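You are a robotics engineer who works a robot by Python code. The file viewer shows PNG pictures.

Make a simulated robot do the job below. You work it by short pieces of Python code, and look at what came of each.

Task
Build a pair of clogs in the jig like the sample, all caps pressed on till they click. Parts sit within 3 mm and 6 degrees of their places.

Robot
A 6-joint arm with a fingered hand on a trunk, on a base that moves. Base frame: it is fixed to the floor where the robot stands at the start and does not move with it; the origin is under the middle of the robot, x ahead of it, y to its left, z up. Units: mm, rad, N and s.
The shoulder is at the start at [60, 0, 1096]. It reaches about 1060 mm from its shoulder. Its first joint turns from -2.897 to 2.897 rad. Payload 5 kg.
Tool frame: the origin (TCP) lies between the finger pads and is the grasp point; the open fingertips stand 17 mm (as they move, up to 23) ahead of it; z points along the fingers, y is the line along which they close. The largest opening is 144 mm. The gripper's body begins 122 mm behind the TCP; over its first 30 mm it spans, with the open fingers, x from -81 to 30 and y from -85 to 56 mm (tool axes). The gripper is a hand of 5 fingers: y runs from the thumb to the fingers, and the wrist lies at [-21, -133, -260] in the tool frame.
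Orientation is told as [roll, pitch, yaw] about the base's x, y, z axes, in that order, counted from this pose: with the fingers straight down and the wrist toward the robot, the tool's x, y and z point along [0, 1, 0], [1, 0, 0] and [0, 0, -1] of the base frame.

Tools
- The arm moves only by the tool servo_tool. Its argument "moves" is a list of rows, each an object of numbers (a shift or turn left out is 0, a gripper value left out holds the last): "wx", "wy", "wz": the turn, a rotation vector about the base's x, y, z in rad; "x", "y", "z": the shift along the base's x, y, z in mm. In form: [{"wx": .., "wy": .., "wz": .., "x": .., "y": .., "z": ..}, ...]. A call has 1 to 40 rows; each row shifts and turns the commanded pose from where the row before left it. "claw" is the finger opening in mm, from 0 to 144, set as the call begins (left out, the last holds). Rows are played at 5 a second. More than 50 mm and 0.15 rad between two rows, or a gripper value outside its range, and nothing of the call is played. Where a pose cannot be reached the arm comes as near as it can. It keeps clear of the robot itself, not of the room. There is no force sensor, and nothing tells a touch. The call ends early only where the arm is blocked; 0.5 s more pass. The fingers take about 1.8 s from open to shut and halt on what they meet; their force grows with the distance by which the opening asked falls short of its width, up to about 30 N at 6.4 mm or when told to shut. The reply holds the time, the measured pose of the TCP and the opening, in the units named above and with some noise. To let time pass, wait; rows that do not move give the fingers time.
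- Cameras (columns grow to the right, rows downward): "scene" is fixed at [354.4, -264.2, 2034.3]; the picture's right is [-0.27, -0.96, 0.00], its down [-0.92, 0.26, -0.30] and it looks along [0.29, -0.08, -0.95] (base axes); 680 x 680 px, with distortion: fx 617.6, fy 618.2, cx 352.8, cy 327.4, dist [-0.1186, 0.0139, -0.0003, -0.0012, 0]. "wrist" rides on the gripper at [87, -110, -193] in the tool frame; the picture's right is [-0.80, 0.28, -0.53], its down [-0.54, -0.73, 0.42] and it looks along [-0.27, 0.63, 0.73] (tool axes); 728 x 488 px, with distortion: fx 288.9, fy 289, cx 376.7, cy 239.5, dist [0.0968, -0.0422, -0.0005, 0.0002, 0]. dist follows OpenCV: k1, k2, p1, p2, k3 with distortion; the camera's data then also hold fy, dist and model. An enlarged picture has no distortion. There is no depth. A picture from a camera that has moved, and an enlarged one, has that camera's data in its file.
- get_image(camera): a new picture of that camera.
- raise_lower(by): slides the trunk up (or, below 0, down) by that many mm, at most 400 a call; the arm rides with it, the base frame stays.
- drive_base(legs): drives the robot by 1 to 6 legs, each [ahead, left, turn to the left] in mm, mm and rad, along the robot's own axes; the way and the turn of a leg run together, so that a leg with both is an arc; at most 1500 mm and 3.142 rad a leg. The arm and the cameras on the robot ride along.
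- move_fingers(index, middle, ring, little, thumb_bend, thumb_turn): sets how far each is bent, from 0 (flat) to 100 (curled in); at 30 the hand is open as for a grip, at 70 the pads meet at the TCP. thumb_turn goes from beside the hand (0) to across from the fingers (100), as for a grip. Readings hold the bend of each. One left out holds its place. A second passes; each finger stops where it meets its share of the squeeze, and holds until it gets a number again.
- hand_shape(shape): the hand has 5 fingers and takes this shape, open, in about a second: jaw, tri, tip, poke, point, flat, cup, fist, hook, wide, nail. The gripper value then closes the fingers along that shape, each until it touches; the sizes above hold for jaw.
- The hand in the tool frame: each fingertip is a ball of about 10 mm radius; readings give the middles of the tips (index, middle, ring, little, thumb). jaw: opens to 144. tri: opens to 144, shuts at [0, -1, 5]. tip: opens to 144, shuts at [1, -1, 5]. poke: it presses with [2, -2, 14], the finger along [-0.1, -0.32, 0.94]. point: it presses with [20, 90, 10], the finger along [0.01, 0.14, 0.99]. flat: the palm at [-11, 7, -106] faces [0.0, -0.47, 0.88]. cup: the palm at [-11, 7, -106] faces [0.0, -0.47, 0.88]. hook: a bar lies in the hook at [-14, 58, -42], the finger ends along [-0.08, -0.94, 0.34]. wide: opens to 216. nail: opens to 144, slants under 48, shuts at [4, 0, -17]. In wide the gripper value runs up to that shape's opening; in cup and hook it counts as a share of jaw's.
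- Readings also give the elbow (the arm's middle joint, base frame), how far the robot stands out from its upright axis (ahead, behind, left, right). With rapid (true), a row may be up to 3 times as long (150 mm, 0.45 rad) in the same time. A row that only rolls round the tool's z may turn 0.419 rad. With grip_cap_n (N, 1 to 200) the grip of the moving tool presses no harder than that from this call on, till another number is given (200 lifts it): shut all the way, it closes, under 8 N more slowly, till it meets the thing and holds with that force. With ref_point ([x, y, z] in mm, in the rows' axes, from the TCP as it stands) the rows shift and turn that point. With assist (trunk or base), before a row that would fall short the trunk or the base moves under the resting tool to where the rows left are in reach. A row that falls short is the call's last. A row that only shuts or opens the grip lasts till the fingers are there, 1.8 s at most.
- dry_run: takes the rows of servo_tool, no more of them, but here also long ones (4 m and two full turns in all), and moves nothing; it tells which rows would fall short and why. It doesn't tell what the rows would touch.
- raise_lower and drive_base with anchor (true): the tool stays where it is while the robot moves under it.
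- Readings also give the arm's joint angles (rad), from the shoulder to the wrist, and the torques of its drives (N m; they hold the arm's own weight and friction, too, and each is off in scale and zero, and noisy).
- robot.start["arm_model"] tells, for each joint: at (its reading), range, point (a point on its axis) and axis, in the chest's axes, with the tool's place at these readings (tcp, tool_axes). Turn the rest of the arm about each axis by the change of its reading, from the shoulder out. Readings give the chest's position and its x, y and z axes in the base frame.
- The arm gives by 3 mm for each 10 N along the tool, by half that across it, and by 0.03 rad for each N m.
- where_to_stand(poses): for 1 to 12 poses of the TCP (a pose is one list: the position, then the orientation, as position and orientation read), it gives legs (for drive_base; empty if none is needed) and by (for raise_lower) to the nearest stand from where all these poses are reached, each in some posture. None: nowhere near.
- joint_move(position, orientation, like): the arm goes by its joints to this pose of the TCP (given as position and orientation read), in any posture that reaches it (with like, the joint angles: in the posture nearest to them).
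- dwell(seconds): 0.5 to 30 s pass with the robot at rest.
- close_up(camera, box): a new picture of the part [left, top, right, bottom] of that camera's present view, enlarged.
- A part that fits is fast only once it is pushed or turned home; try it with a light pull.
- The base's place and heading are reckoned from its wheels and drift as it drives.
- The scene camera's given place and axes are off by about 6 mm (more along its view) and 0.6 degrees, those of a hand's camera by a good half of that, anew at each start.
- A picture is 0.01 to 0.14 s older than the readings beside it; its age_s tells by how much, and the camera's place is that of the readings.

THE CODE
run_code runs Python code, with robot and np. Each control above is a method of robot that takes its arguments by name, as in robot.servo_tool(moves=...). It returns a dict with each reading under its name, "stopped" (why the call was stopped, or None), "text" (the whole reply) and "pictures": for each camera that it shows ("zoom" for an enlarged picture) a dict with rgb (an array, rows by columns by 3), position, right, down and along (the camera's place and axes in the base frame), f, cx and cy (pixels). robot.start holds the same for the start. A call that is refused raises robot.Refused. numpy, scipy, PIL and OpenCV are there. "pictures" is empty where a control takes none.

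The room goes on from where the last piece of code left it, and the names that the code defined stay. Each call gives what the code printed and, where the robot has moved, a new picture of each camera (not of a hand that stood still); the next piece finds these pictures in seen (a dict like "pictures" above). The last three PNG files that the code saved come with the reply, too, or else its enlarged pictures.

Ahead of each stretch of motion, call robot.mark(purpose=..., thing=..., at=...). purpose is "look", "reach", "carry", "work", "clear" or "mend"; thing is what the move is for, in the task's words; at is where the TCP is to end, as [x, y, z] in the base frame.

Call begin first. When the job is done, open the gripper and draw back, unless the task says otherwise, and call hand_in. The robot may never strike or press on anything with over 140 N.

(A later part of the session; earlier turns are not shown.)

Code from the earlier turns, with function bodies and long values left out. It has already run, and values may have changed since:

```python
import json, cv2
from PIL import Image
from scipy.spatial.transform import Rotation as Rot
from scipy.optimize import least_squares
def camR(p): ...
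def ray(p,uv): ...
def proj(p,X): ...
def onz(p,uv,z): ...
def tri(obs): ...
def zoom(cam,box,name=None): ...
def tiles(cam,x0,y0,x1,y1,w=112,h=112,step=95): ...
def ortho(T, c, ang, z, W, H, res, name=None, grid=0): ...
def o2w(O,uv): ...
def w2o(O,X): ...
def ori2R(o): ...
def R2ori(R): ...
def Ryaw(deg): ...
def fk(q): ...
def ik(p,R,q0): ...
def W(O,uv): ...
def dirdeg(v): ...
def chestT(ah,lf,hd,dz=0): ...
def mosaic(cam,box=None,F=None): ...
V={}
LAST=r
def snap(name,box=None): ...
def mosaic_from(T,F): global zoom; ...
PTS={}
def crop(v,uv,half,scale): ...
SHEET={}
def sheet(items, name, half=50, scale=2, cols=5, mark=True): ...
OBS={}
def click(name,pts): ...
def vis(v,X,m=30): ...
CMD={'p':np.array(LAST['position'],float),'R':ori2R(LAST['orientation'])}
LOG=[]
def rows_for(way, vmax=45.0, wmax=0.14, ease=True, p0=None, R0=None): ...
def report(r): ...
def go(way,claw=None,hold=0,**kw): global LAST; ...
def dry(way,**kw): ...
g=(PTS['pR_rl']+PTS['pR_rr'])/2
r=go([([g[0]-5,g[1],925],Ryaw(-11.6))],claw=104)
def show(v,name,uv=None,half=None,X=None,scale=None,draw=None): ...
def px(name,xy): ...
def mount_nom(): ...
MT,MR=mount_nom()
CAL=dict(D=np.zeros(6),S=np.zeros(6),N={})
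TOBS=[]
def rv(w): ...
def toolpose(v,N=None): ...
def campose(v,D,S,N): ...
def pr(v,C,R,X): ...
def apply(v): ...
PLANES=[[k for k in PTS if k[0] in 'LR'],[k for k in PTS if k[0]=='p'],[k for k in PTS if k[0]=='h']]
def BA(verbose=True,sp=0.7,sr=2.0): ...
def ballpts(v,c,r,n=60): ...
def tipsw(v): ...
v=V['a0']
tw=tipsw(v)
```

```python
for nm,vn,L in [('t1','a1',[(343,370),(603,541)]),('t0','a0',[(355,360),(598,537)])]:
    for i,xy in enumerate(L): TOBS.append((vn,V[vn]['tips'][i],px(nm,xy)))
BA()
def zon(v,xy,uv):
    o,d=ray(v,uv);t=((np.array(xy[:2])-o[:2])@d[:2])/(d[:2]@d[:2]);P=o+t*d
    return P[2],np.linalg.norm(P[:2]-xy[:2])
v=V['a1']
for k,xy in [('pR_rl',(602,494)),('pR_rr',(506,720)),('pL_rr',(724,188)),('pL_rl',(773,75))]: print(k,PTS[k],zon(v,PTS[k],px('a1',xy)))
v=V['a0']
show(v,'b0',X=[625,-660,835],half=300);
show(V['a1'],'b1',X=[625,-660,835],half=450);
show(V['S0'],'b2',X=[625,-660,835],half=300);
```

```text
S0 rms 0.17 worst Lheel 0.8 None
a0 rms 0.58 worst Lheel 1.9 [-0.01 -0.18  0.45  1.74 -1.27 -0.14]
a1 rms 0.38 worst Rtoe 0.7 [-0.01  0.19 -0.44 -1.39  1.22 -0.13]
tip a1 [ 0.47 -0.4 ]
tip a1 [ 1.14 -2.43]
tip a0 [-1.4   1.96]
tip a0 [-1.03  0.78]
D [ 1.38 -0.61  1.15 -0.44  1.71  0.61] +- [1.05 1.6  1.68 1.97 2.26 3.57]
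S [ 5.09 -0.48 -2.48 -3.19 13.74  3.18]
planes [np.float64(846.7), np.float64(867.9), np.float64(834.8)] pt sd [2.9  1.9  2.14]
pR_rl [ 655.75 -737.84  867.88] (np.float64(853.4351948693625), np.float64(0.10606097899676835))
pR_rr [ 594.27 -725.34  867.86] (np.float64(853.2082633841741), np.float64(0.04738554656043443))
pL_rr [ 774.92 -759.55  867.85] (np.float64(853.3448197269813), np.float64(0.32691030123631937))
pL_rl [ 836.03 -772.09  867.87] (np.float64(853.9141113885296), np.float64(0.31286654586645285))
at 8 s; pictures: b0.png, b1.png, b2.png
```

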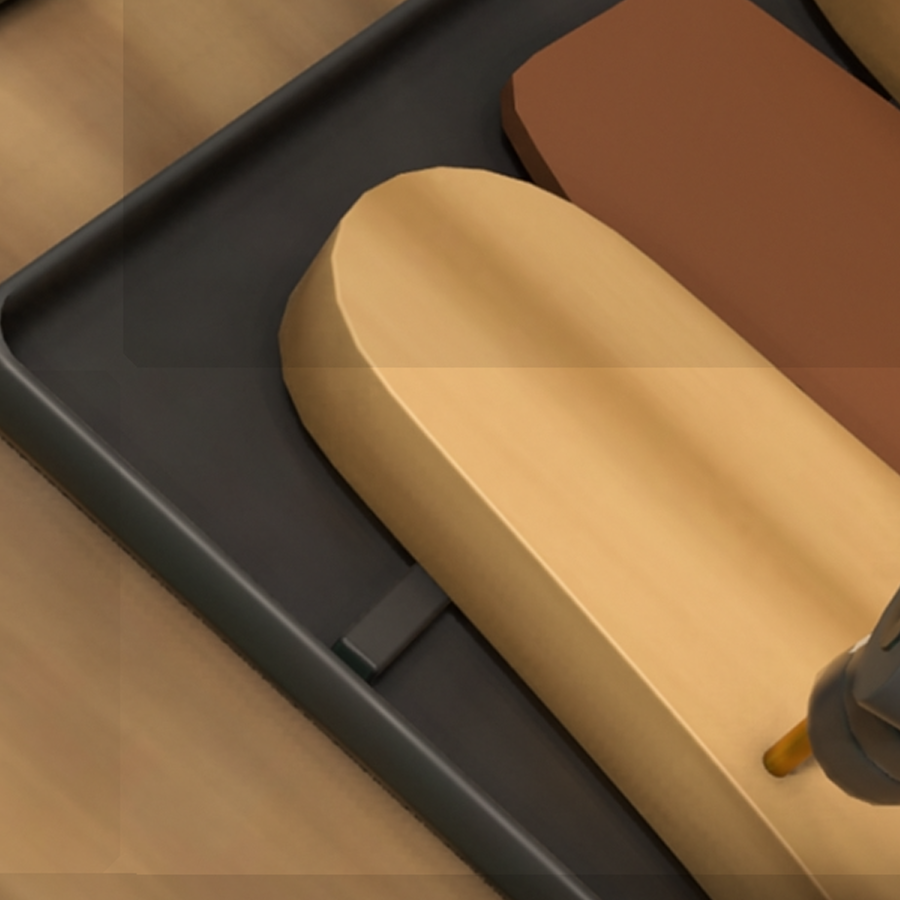

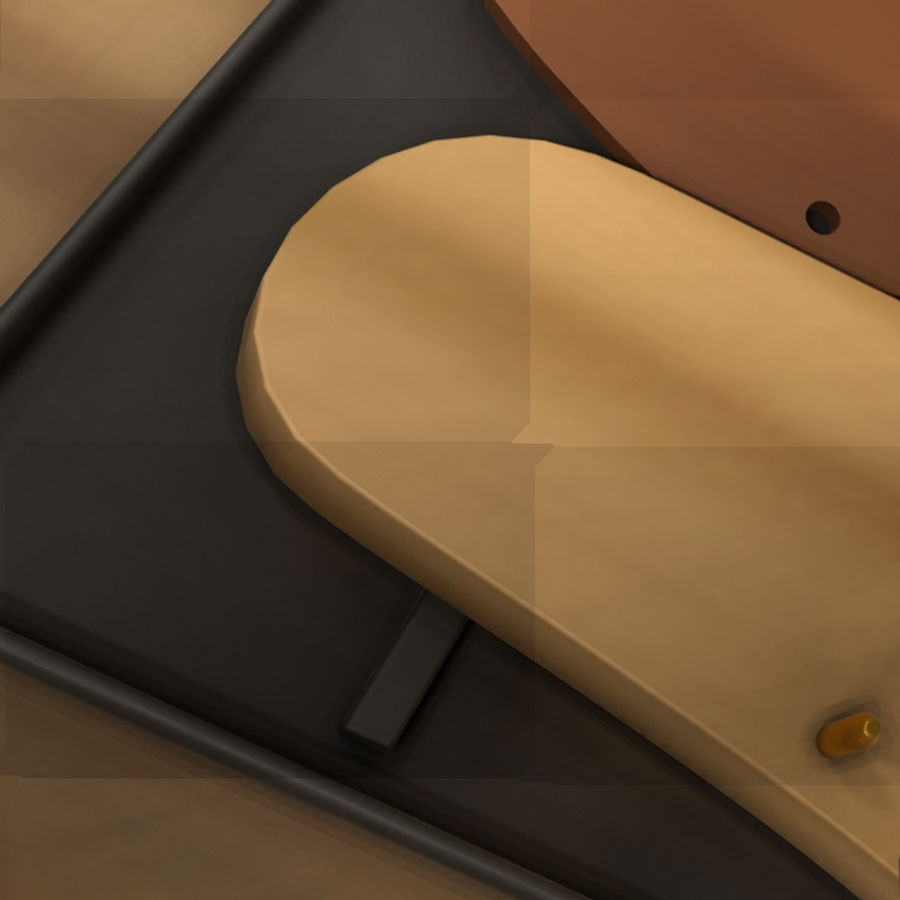

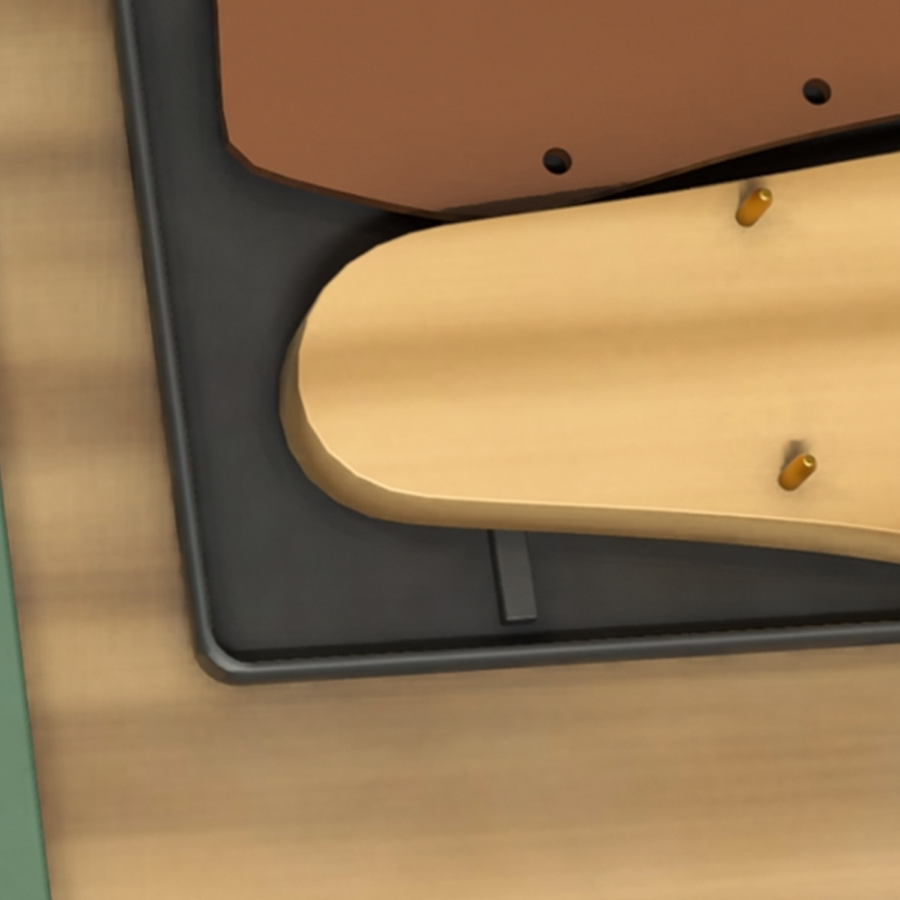

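```python
print('rail top',tri([(V['a0'],px('b0',(374,669))),(V['a1'],px('b1',(388,745))),(V['S0'],px('b2',(536,618)))]))
print('rail bottom',zon(V['a0'],tri([(V['a0'],px('b0',(374,669))),(V['a1'],px('b1',(388,745))),(V['S0'],px('b2',(536,618)))])[0],px('b0',(370,683))))
ic=tri([(V['a0'],px('b0',(512,76))),(V['S0'],px('b2',(230,142)))]);print('insole corner',ic,zon(V['a0'],ic[0],px('b0',(500,104))))
def frame(pref):
    r_=(PTS[pref+'_rl']+PTS[pref+'_rr'])/2;f_=(PTS[pref+'_fl']+PTS[pref+'_fr'])/2
    l=(PTS[pref+'_rl']-PTS[pref+'_rr']+PTS[pref+'_fl']-PTS[pref+'_fr'])
    print(pref,r_,np.linalg.norm(f_-r_),dirdeg(f_-r_),dirdeg(l)-90,np.linalg.norm(PTS[pref+'_rl']-PTS[pref+'_rr']),np.linalg.norm(PTS[pref+'_fl']-PTS[pref+'_fr']))
    return r_,np.radians(dirdeg(f_-r_))
FR={k:frame(k) for k in ('pR','pL','hL','hR')}
def outline(k,zt,zb,fn):
    c,a=FR[k];ms=[]
    for z in (zt,zb):
        O=ortho([V['S0']],c[:2]+10*np.array([np.cos(a),np.sin(a)]),a,z,130,290,0.2)
        ms.append(fn(O['rgb'].astype(int)))
    m=(ms[0]&ms[1]).astype(np.uint8);m=cv2.morphologyEx(m,cv2.MORPH_OPEN,np.ones((5,5)))
    cs,_=cv2.findContours(m,cv2.RETR_EXTERNAL,cv2.CHAIN_APPROX_NONE);cn=max(cs,key=cv2.contourArea)
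    ap=cv2.approxPolyDP(cn,1.3,True)[:,0].astype(float)
    return np.c_[-(ap[:,1]-O['nv']/2)*0.2+10,-(ap[:,0]-O['nu']/2)*0.2]
wood=lambda I:(I[...,1]>105)&(I[...,0]-I[...,2]>45)
brown=lambda I:(I[...,0]>70)&(I[...,0]-I[...,2]>35)&(I[...,1]<112)
OL={'pR':outline('pR',853,829,wood),'pL':outline('pL',853,829,wood),'hL':outline('hL',834.8,834.8,brown),'hR':outline('hR',834.8,834.8,brown)}
img=np.full((640,1120,3),255,np.uint8)
for (k,o),col in zip(OL.items(),[(255,0,0),(0,160,0),(0,0,255),(0,0,0)]):
    o=o*[1,1 if k[1]=='R' else -1]
    cv2.polylines(img,[np.c_[o[:,0]*4+500,320-o[:,1]*4].astype(np.int32)],True,col,1,cv2.LINE_AA)
    M=cv2.moments(o.astype(np.float32));print(k,'com',M['m10']/M['m00'],M['m01']/M['m00'],o.min(0),o.max(0))
for x in range(-120,150,20): cv2.line(img,(x*4+500,310),(x*4+500,330),(0,0,0));cv2.putText(img,str(x),(x*4+490,345),0,0.4,(0,0,0))
Image.fromarray(img).save('ol.png');print(OL['pR'].round(1).tolist())
```

```text
rail top (array([ 583.45, -667.36,  829.37]), [0.1, 0.2, 0.2])
rail bottom (np.float64(826.1690874973542), np.float64(1.0816656398342313))
insole corner (array([ 709.41, -635.77,  834.68]), [0.1, 0.1]) (np.float64(827.9240473682535), np.float64(1.1711939323961282))
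pR [ 625.01 -731.59  867.87] 63.59745423528656 -107.99379129878905 -101.4672356067224 62.732531058324405 74.26237124993393
pL [ 805.48 -765.82  867.86] 63.48469271062522 -94.88781245407984 -101.66185184913084 62.38820943798731 74.0688285877691
hL [ 715.83 -778.39  834.75] 63.58892723347085 85.15888832783699 78.40633852024433 62.86244988326542 74.18594100394259
hR [ 895.57 -815.25  834.76] 63.493454830123866 72.00540337533869 78.4327486671358 62.76942164584973 74.14561247761856
pR com 27.712912962614748 0.9489648078033948 [-101.2  -45.4] [141.2  52.2]
pL com 29.031293502110216 -1.2180055996919534 [-102.2  -46.4] [140.8  49.2]
hL com 24.532146200288388 2.451846315289459 [-110.2  -45.2] [142.   64.8]
hR com 26.68521221498063 0.41472090087766555 [-106.6  -47.4] [141.6  54.8]
[[141.2, -19.2], [140.8, -10.2], [134.8, 20.0], [133.6, 30.2], [130.8, 38.4], [124.6, 43.6], [116.8, 45.6], [74.8, 51.6], [74.6, 50.8], [73.8, 50.8], [73.0, 51.6], [72.0, 51.4], [72.2, 50.2], [72.8, 49.6], [74.0, 49.4], [73.6, 48.4], [72.8, 47.8], [71.6, 48.0], [70.8, 49.0], [69.6, 49.0], [69.4, 49.6], [68.2, 49.2], [68.2, 46.6], [68.8, 46.0], [69.8, 46.2], [70.8, 46.0], [71.0, 45.6], [70.2, 44.4], [68.4, 43.0], [66.0, 43.2], [65.8, 41.8], [65.2, 41.8], [64.4, 42.6], [63.4, 42.6], [63.6, 41.2], [64.2, 40.6], [65.2, 40.4], [64.0, 38.8], [62.0, 40.2], [59.8, 40.4], [59.4, 40.0], [59.8, 37.4], [62.4, 37.0], [61.6, 35.6], [59.8, 34.2], [58.2, 34.4], [56.8, 36.2], [56.8, 37.0], [58.0, 38.8], [58.0, 40.4], [59.4, 43.4], [60.0, 43.8], [60.8, 46.0], [62.2, 46.2], [62.8, 45.4], [63.0, 44.0], [65.6, 43.6], [65.4, 46.0], [66.6, 47.8], [66.6, 49.4], [67.4, 50.6], [67.6, 52.2], [53.0, 52.0], [41.6, 50.6], [4.8, 42.0], [4.2, 41.6], [4.2, 40.8], [5.0, 40.2], [6.2, 40.2], [6.4, 39.4], [4.8, 37.6], [2.4, 37.4], [2.2, 36.4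], [1.2, 36.6], [0.8, 37.2], [0.0, 37.2], [0.0, 35.6], [0.8, 35.2], [1.0, 34.6], [-3.0, 33.2], [-3.0, 32.0], [-2.2, 31.4], [-0.8, 31.2], [-1.6, 29.8], [-2.8, 28.8], [-4.8, 29.0], [-6.0, 30.6], [-6.0, 31.8], [-4.8, 35.2], [-4.8, 36.8], [-3.6, 38.6], [-3.6, 39.6], [-4.8, 39.6], [-21.6, 35.8], [-56.2, 29.2], [-75.0, 25.2], [-80.4, 23.6], [-87.2, 20.6], [-94.4, 15.8], [-99.0, 10.6], [-101.2, 1.8], [-101.2, -7.8], [-100.0, -12.6], [-99.6, -16.2], [-97.2, -23.0], [-95.6, -25.4], [-94.2, -26.6], [-93.0, -28.4], [-91.0, -29.8], [-91.0, -30.4], [-88.6, -31.2], [-87.0, -32.4], [-83.2, -34.0], [-80.4, -34.8], [-70.2, -35.6], [-69.8, -36.0], [-53.4, -36.0], [-46.2, -36.6], [-35.2, -36.6], [-33.2, -37.0], [-16.4, -37.0], [-15.2, -37.6], [-2.0, -37.6], [-0.8, -38.0], [6.4, -38.2], [8.0, -38.8], [9.8, -38.6], [13.4, -39.2], [15.6, -39.0], [23.6, -39.8], [24.0, -40.6], [26.4, -41.0], [34.8, -41.0], [36.4, -41.6], [38.8, -41.4], [39.6, -42.6], [43.0, -42.4], [43.2, -42.8], [44.8, -43.0], [51.2, -42.8], [54.8, -43.2], [55.4, -43.6], [56.8, -43.6], [58.8, -44.6], [66.0, -44.4], [68.0, -44.8], [71.8, -44.8], [74.0, -45.4], [87.4, -45.0], [101.2, -42.6], [108.2, -39.8], [110.6, -38.4], [111.8, -38.2], [115.6, -36.0], [119.6, -34.4], [119.6, -33.6], [118.6, -33.4], [120.2, -32.4], [124.0, -32.4], [124.6, -32.0], [124.6, -31.2], [124.2, -31.0], [124.6, -30.4], [127.6, -28.8], [128.4, -29.0], [128.2, -30.0], [129.0, -30.0], [130.2, -29.4], [130.2, -28.6], [129.2, -28.4], [130.2, -27.6], [138.2, -24.0]]
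at 8 s; pictures: ol.png
```

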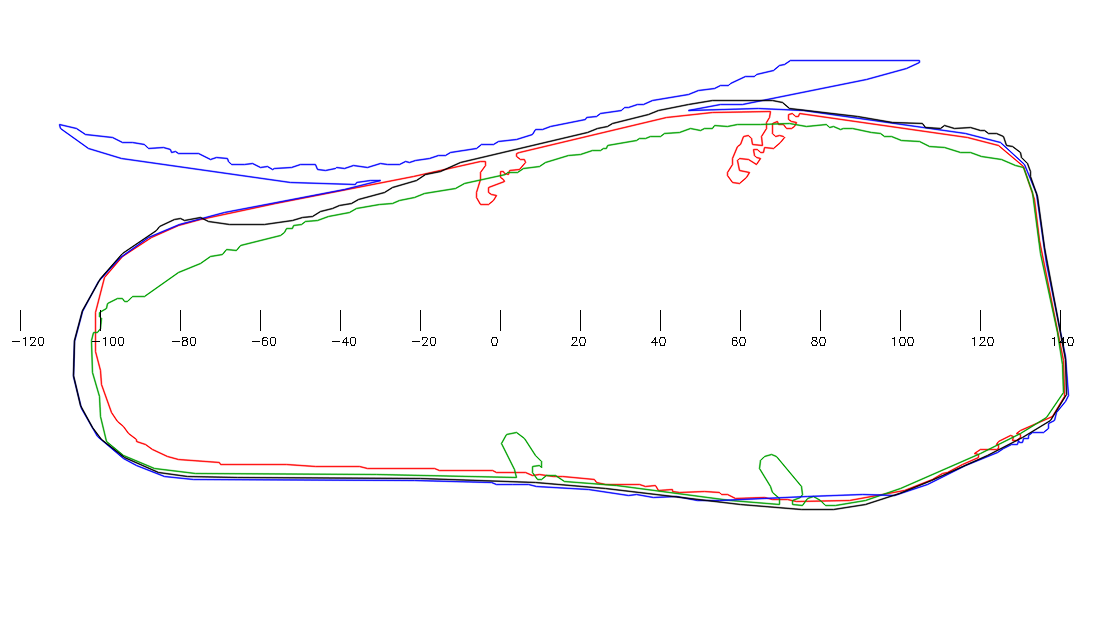

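```python
def frame(pref):
    r_=(PTS[pref+'_rl']+PTS[pref+'_rr'])/2
    l=(PTS[pref+'_rl']-PTS[pref+'_rr']+PTS[pref+'_fl']-PTS[pref+'_fr']);a=np.radians(dirdeg(l)-90)
    Rz=rv([0,0,a]);print(pref,r_,np.degrees(a),[(Rz.T@(PTS[pref+s]-r_))[:2].round(2).tolist() for s in ('_rl','_rr','_fl','_fr')])
    return r_,a
FR={k:frame(k) for k in ('pR','pL','hL','hR')}
ims=[]
for k,z in (('pR',853.2),('hR',834.8)):
    c,a=FR[k];O=ortho([V['S0']],c[:2]+15*np.array([np.cos(a),np.sin(a)]),a+np.pi/2,z,275,125,0.25);ims.append(O['rgb'])
Image.fromarray(np.vstack(ims)).save('ol.png')
```

```text
pR [ 625.01 -731.59  867.87] -101.4672356067224 [[0.01, 31.37], [-0.01, -31.37], [63.17, 29.9], [63.2, -44.36]]
pL [ 805.48 -765.82  867.86] -101.66185184913084 [[-0.04, 31.19], [0.04, -31.19], [63.08, 44.52], [63.0, -29.55]]
hL [ 715.83 -778.39  834.75] 78.40633852024433 [[-0.02, 31.43], [0.02, -31.43], [63.17, 44.57], [63.13, -29.62]]
hR [ 895.57 -815.25  834.76] 78.43274866713581 [[-0.02, 31.38], [0.02, -31.38], [63.12, 29.97], [63.07, -44.18]]
at 8 s; pictures: ol.png
```

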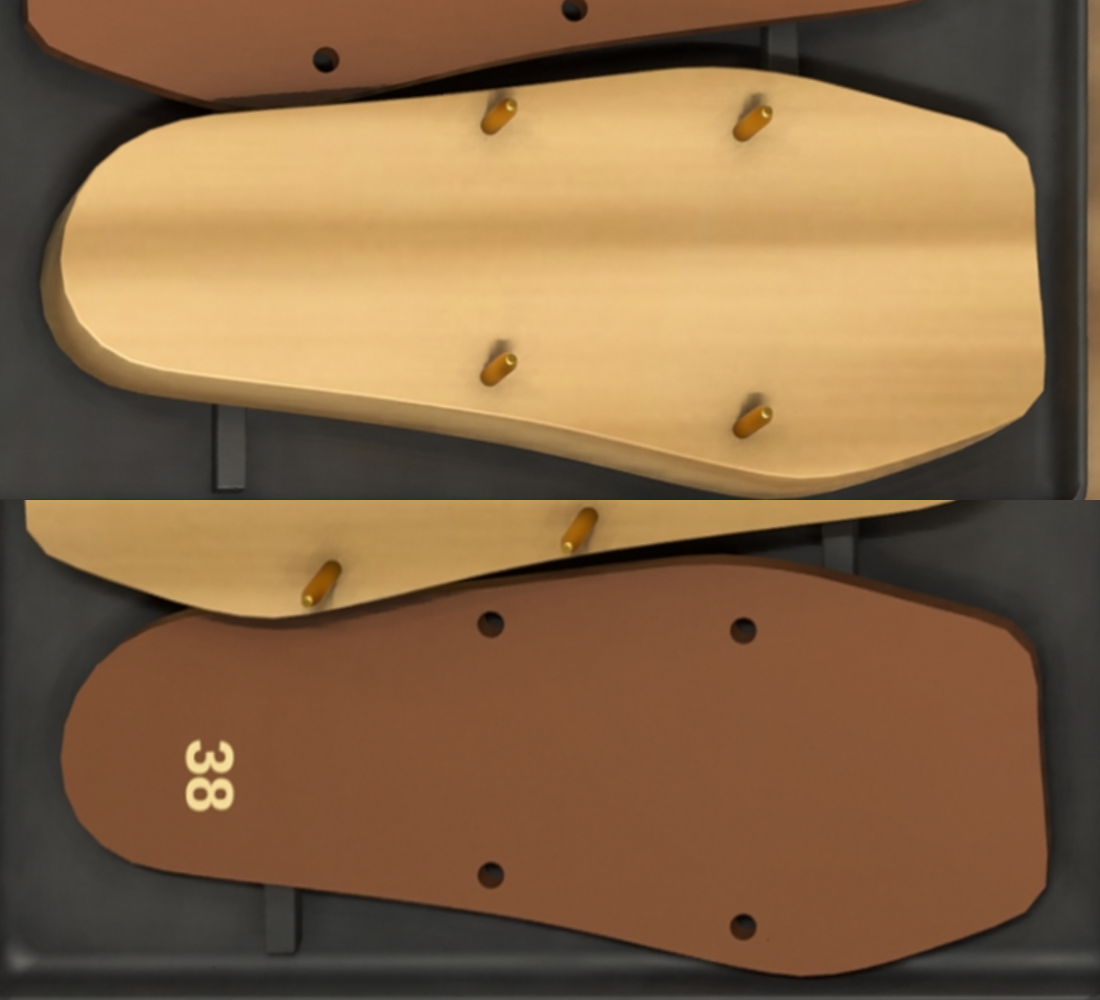

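```python
from scipy.ndimage import map_coordinates, gaussian_filter1d
tr=np.array([(61,258),(65,222),(77,192),(96,165),(120,144),(148,129),(180,119),(215,114),(300,107),(400,98),(490,89),(570,81),(640,72),(700,67),(740,68),(775,71),(810,77),(900,102),(1005,133),(1027,156),(1034,188),(1035,240),(1040,300),(1045,355),(1044,389),(1024,414),(900,456),(850,470),(820,476),(790,475),(750,468),(650,444),(570,426),(490,411),(400,400),(300,388),(200,375),(165,370),(131,361),(102,344),(78,320),(65,291)],float)
OUT=np.c_[(tr[:,0]-490)*0.25,(250-tr[:,1])*0.25]
def resample(P,step,closed=True):
    Q=np.vstack([P,P[:1]]) if closed else np.array(P)
    s=np.r_[0,np.cumsum(np.linalg.norm(np.diff(Q,axis=0),axis=1))];t=np.arange(0,s[-1],step)
    return np.stack([np.interp(t,s,Q[:,i]) for i in range(Q.shape[1])],1)
M=cv2.moments(OUT.astype(np.float32));print('com',M['m10']/M['m00'],M['m01']/M['m00'])
OUTD=resample(OUT,0.2)
def outl(side,P=None): return (OUT if P is None else P)*[1,1 if side=='R' else -1]
def seat(side):
    pins=np.array([PTS[side+k][:2] for k in ('toe','bo','bi','ho','hi','heel')]);o=outl(side,OUTD)
    def dist(x):
        q=(pins-x[:2])@rv([0,0,x[2]])[:2,:2]
        return np.array([np.linalg.norm(o-a,axis=1).min() for a in q])
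    a=np.radians(-11.6);x0=np.r_[pins[5]+113*np.array([np.cos(a),np.sin(a)]),a,5.5]
    s=least_squares(lambda x:dist(x)-x[3],x0,diff_step=None,x_scale=[1,1,0.01,1],method='lm',epsfcn=None) if False else least_squares(lambda x:dist(x)-x[3],x0,x_scale=[1,1,0.01,1])
    print(side,'seat',s.x[:2],np.degrees(s.x[2]),'pin distances',dist(s.x));return s.x[:3]
SEAT={s:seat(s) for s in 'LR'}
for x in range(-30,70,10):
    k=np.abs(OUTD[:,0]-x)<0.15;print(x,OUTD[k,1].max().round(1),OUTD[k,1].min().round(1))
sheet([('a0','Rho'),('a0','Rheel'),('a1','Rbo'),('a1','Rtoe')],'sh2',half=75,scale=1.5,cols=4)
```

```text
com 24.96428484168313 -2.6681363039362442
L seat [ 697.57 -371.19] -11.540414593281726 pin distances [5.15 5.48 5.52 5.56 5.51 5.16]
R seat [ 673.81 -488.04] -11.563558122253632 pin distances [5.39 5.59 5.63 5.64 5.61 5.4 ]
-30 37.3 -36.6
-20 38.3 -37.8
-10 39.3 -39.0
0 40.3 -40.3
10 41.2 -42.1
20 42.3 -44.0
30 43.5 -46.3
40 44.7 -48.5
50 45.5 -50.9
60 45.6 -53.3
at 8 s; pictures: sh2.png
```

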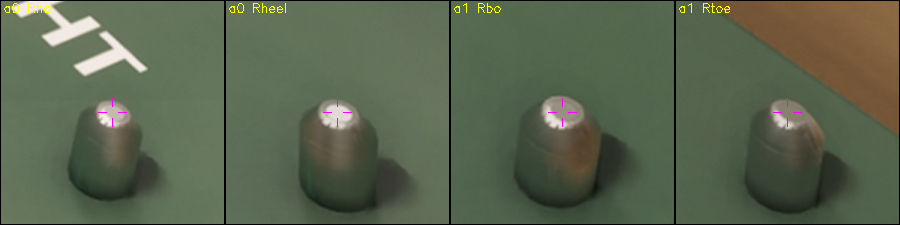

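```python
print('pin base',zon(V['a1'],PTS['Rbo'],px('sh2',(556,178))),zon(V['a0'],PTS['Rheel'],px('sh2',(339,184))))
def shape(s):
    global LAST
    LAST=robot.hand_shape(shape=s);report(LAST);print(LAST['fingertips'],LAST['bend'])
def partpt(k,x,y,z):
    c,a=FR[k];p=c+rv([0,0,a])@[x,y,0];p[2]=z;return p
G=partpt('pR',24,-0.7,853.5);print(G)
robot.mark(purpose='reach',thing='right sole',at=G.tolist())
shape('tri')
r=go([(G+[0,0,27],Ryaw(-11.5),15)],claw=97,hold=1)
print(r['fingertips'])
v=snap('a2',(200,140,480,440))
tw=tipsw(v) if 'tp' in v else None
apply(v);tw=tipsw(v)
c,a=FR['pR'];o3=np.c_[resample(OUT,3),np.zeros(len(resample(OUT,3)))]@rv([0,0,a]).T+[c[0],c[1],853.2]
show(v,'a2',X=G,half=700,draw=[(o3,(0,255,0)),(np.array([PTS[k] for k in PTS]),(255,0,255))]);
```

```text
pin base (np.float64(834.5295358009884), np.float64(0.29705065562759353)) (np.float64(834.3875539655619), np.float64(0.33052315387456177))
[ 619.55 -754.97  853.5 ]
t 8.6 cmd [ 634.7 -737.1  925. ] meas-cmd [-1.9  0.3 -0.7] [ 2. -0.  3.] open 134.6 stop None tq [-1.77, -28.17, 0.15, -10.16, 2.29, -0.14, 0.06]
[[11.5, 80.6, 4.6], [-11.7, 82.1, 4.9], [-35.8, -10.2, -77.6], [-51.1, -13.0, -79.8], [-0.2, -82.3, 2.9]] [31.0, 30.0, 94.0, 93.0, 34.0, 98.0]
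t 10.0 cmd [ 619.5 -755.   880.5] meas-cmd [-0.4  0.2 -0.4] [ 4. -1.  2.] open 98.1 stop None tq [-2.05, -28.56, 0.06, -9.83, 2.16, -0.08, 0.14]
[[12.4, 58.2, 5.7], [-12.6, 59.1, 5.4], [-35.3, -9.2, -78.8], [-51.2, -12.4, -87.8], [-0.2, -59.8, 3.6]]
at 10 s; pictures: scene, wrist, a2.png
```

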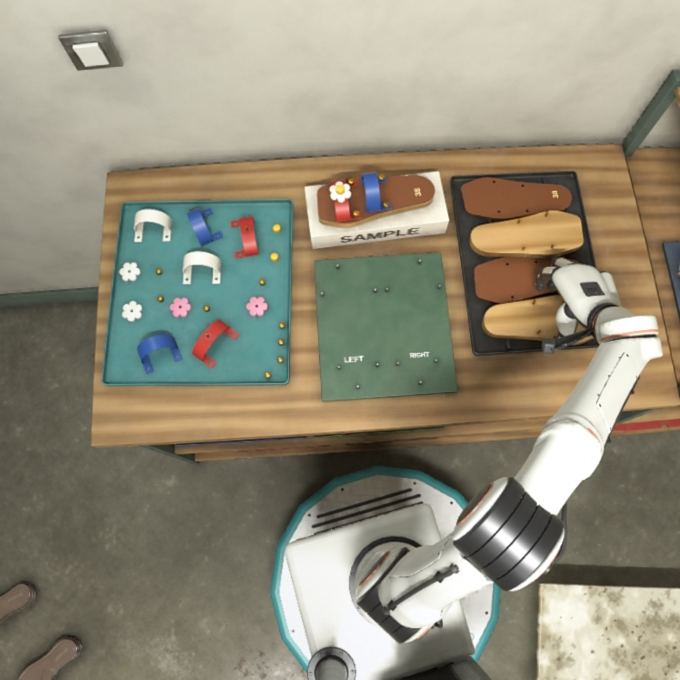

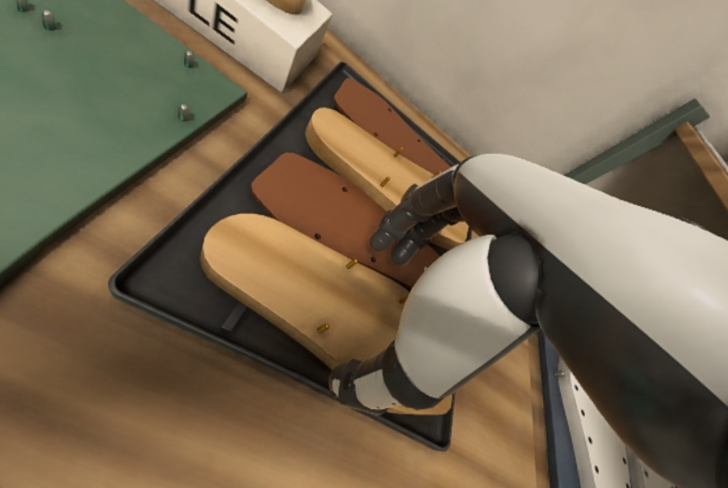

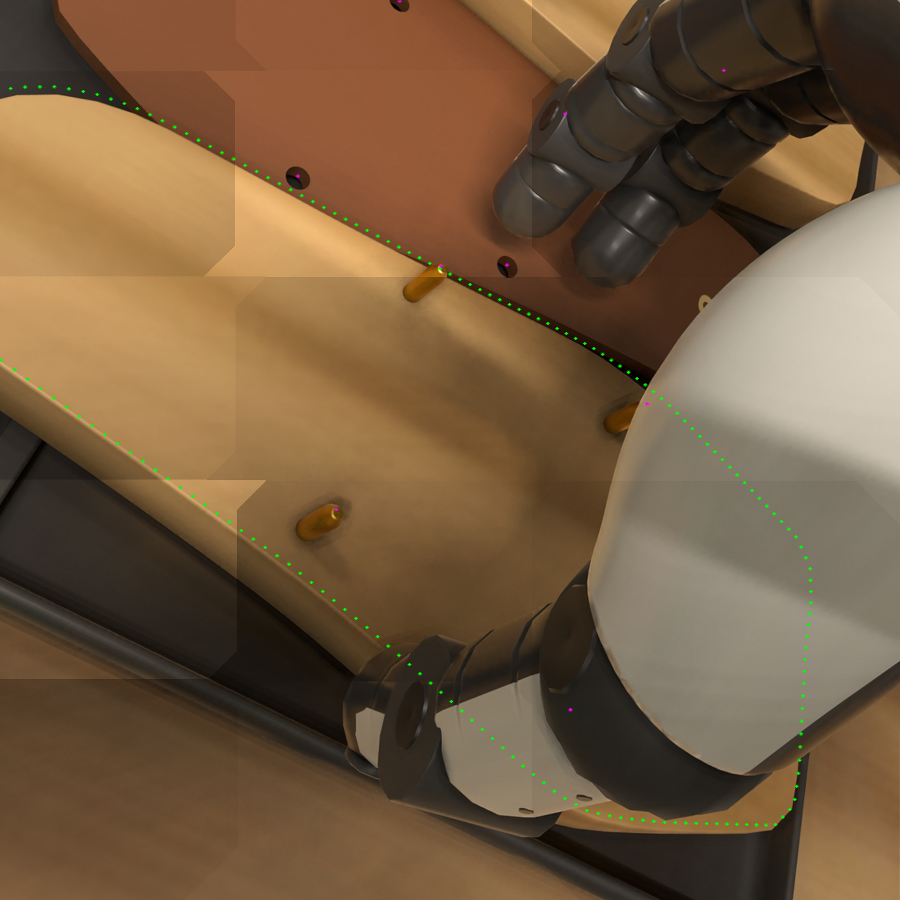

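```python
r=go([(G,None,14)])
r=go([],claw=60,grip_cap_n=22)
print(r['fingertips'])
v=snap('a3',(200,140,480,440));apply(v)
show(v,'a3',X=G,half=700,draw=[(o3,(0,255,0)),(np.array([PTS[k] for k in PTS]),(255,0,255))]);
```

```text
t 10.8 cmd [ 619.5 -755.   853.5] meas-cmd [-0.2 -0.3 -1. ] [ 2. -0.  2.] open 97.8 stop None tq [-1.36, -29.8, 0.69, -9.11, 2.29, 0.0, 0.05]
t 11.7 cmd [ 619.5 -755.   853.5] meas-cmd [-0.5  0.1 -1.2] [ 2. -0.  2.] open 83.2 stop None tq [-2.0, -28.97, 0.42, -9.36, 2.37, 0.1, 0.03]
[[12.0, 50.6, 6.0], [-12.1, 54.3, 5.2], [-34.9, -9.8, -82.5], [-50.9, -11.4, -90.9], [-0.1, -53.4, 3.6]]
at 12 s; pictures: scene, wrist, a3.png
```

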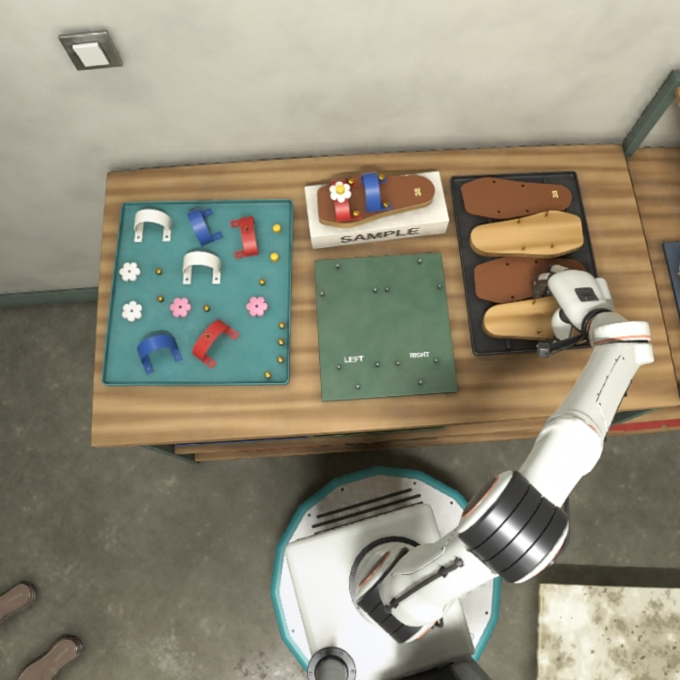

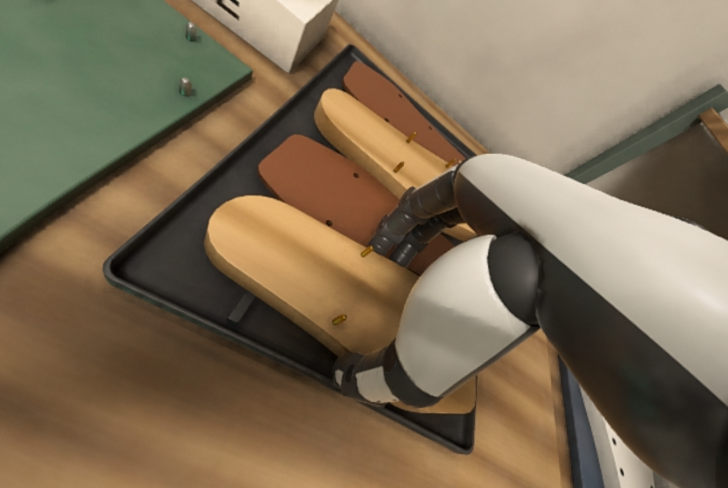

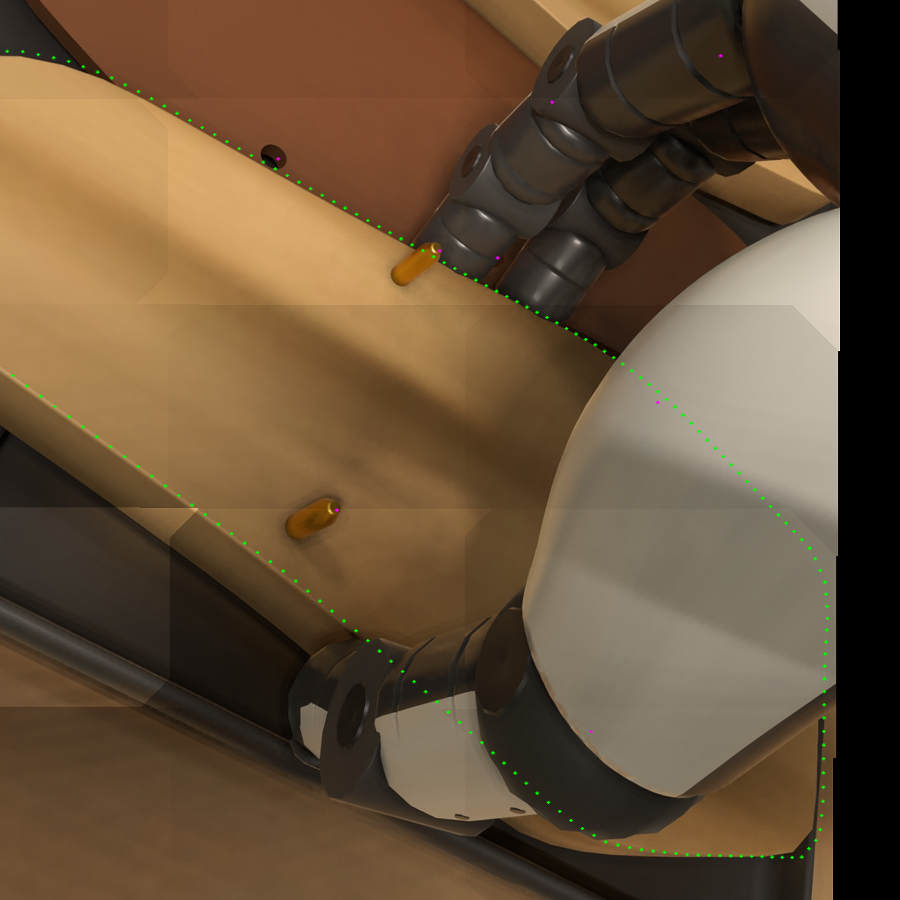

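```python
def inhand(c,Rp,p=None,R=None):
    p=CMD['p'] if p is None else p;R=CMD['R'] if R is None else R
    return R.T@(np.array(c)-p),R.T@Rp
def handfor(H,c,Rp):
    R=Rp@H[1].T;return np.array(c)-R@H[0],R
c,a=FR['pR'];H=inhand([c[0],c[1],853.2],rv([0,0,a]))
ZS=834.4+23.9
tp,tR=handfor(H,[SEAT['R'][0],SEAT['R'][1],ZS],rv([0,0,SEAT['R'][2]]));print(tp,np.degrees(R2ori(tR)))
def slerp(Ra,Rb,t): return rv(Rot.from_matrix(Rb@Ra.T).as_rotvec()*t)@Ra
def carry(tp,tR,lift,zmid,down=8,lv=15):
    p0,R0=CMD['p'],CMD['R']
    a=p0+[0,0,lift];b=np.array(tp,float)
    m1=a+(b-a)*0.12;m1[2]=zmid;m2=a+(b-a)*0.88;m2[2]=zmid
    return [(p0+[0,0,down],None,down),(a,None,lv),(m1,slerp(R0,tR,0.1),30),(m2,slerp(R0,tR,0.92),45),(b,tR,20)]
way=carry(tp+[0,0,22],tR,42,912)
print(dry(way))
robot.mark(purpose='carry',thing='right sole',at=tp.tolist())
r=go(way,hold=1);print(r['fingertips'],r['joint angles'])
v=snap('b1',(100,60,520,460));apply(v)
def P3(o,c,Rp,z=0): return np.c_[o,np.full(len(o),z)]@Rp.T+c
cp=v['tp']+v['tR']@H[0];Rp=v['tR']@H[1]
show(v,'a3',X=cp,half=1100,draw=[(P3(resample(OUT,3),cp,Rp),(0,255,0)),(np.array([PTS[k] for k in PTS]),(255,0,255))]);
```

```text
[ 697.18 -493.54  858.6 ] [ 0.   0.  78.4]
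every row is in reach
fingertips at the last pose, as now bent (base frame): [[696.0, -440.0, 874.0], [720.0, -442.0, 875.0], [730.0, -510.0, 962.0], [745.0, -515.0, 971.0], [687.0, -545.0, 876.0]]
t 16.2 cmd [ 697.2 -493.5  880.6] meas-cmd [-0.9  0.1  0.4] [-2.  4. -2.] open 56.5 stop None tq [-0.92, -30.62, 0.52, -8.32, 2.89, 1.26, 0.08]
[[12.3, 40.6, 7.0], [-12.1, 40.6, 6.1], [-35.6, -9.8, -79.8], [-52.0, -12.0, -87.9], [0.3, -40.5, 3.7]] [0.588, 0.44, 0.0, 1.593, 0.086, 1.691, -2.649]
at 16 s; pictures: scene, wrist, a3.png
```

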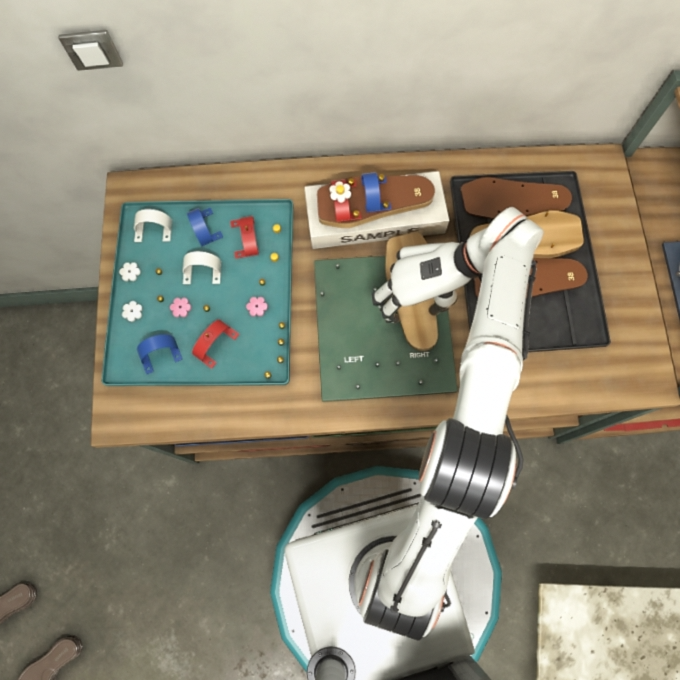

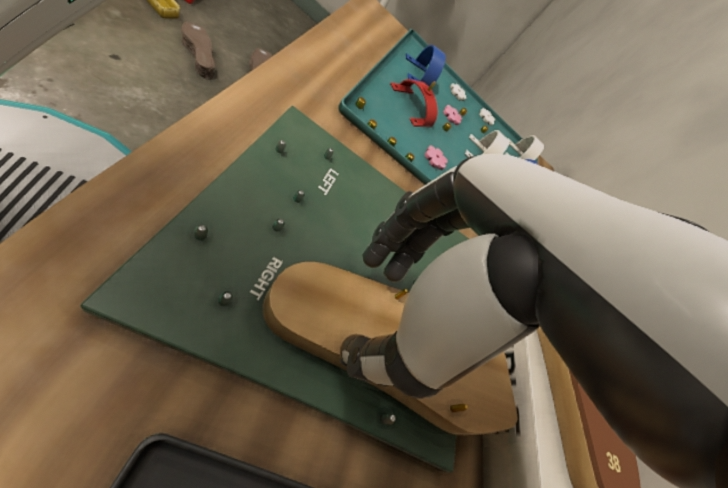

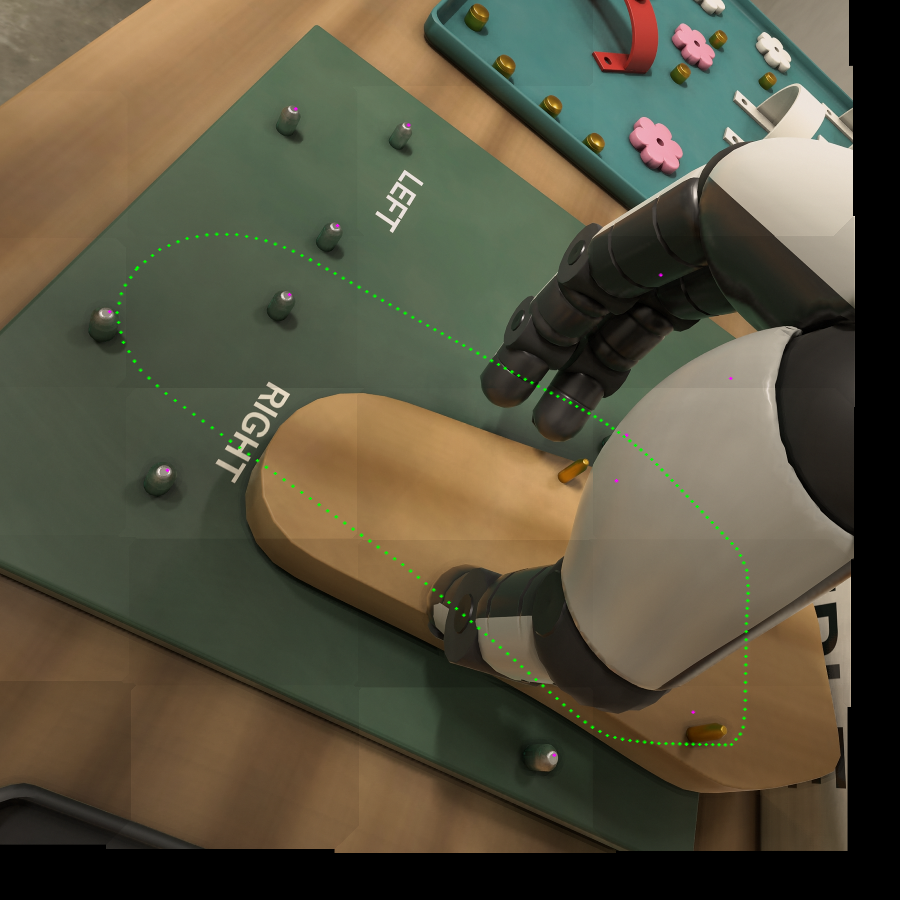

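```python
def ssnap(name,box):
    s=mosaic('scene',box);s['name']=name;V[name]=s;apply(s);return s
s=ssnap('S1',(305,165,465,400))
a=show(s,None,X=[800,-490,860],half=480,scale=0.6);b=show(V['S0'],None,X=[800,-490,860],half=480,scale=0.6)
Image.fromarray(np.hstack([a,b])).save('cmp.png')
sheet([('b1',k) for k in PTS if k[0] in 'LR' and vis(v,PTS[k])],'sh2',half=60,scale=1.5,cols=6)
show(v,'b1',X=[740,-510,850],half=800);
```

```text
at 16 s; pictures: cmp.png, sh2.png, b1.png
```

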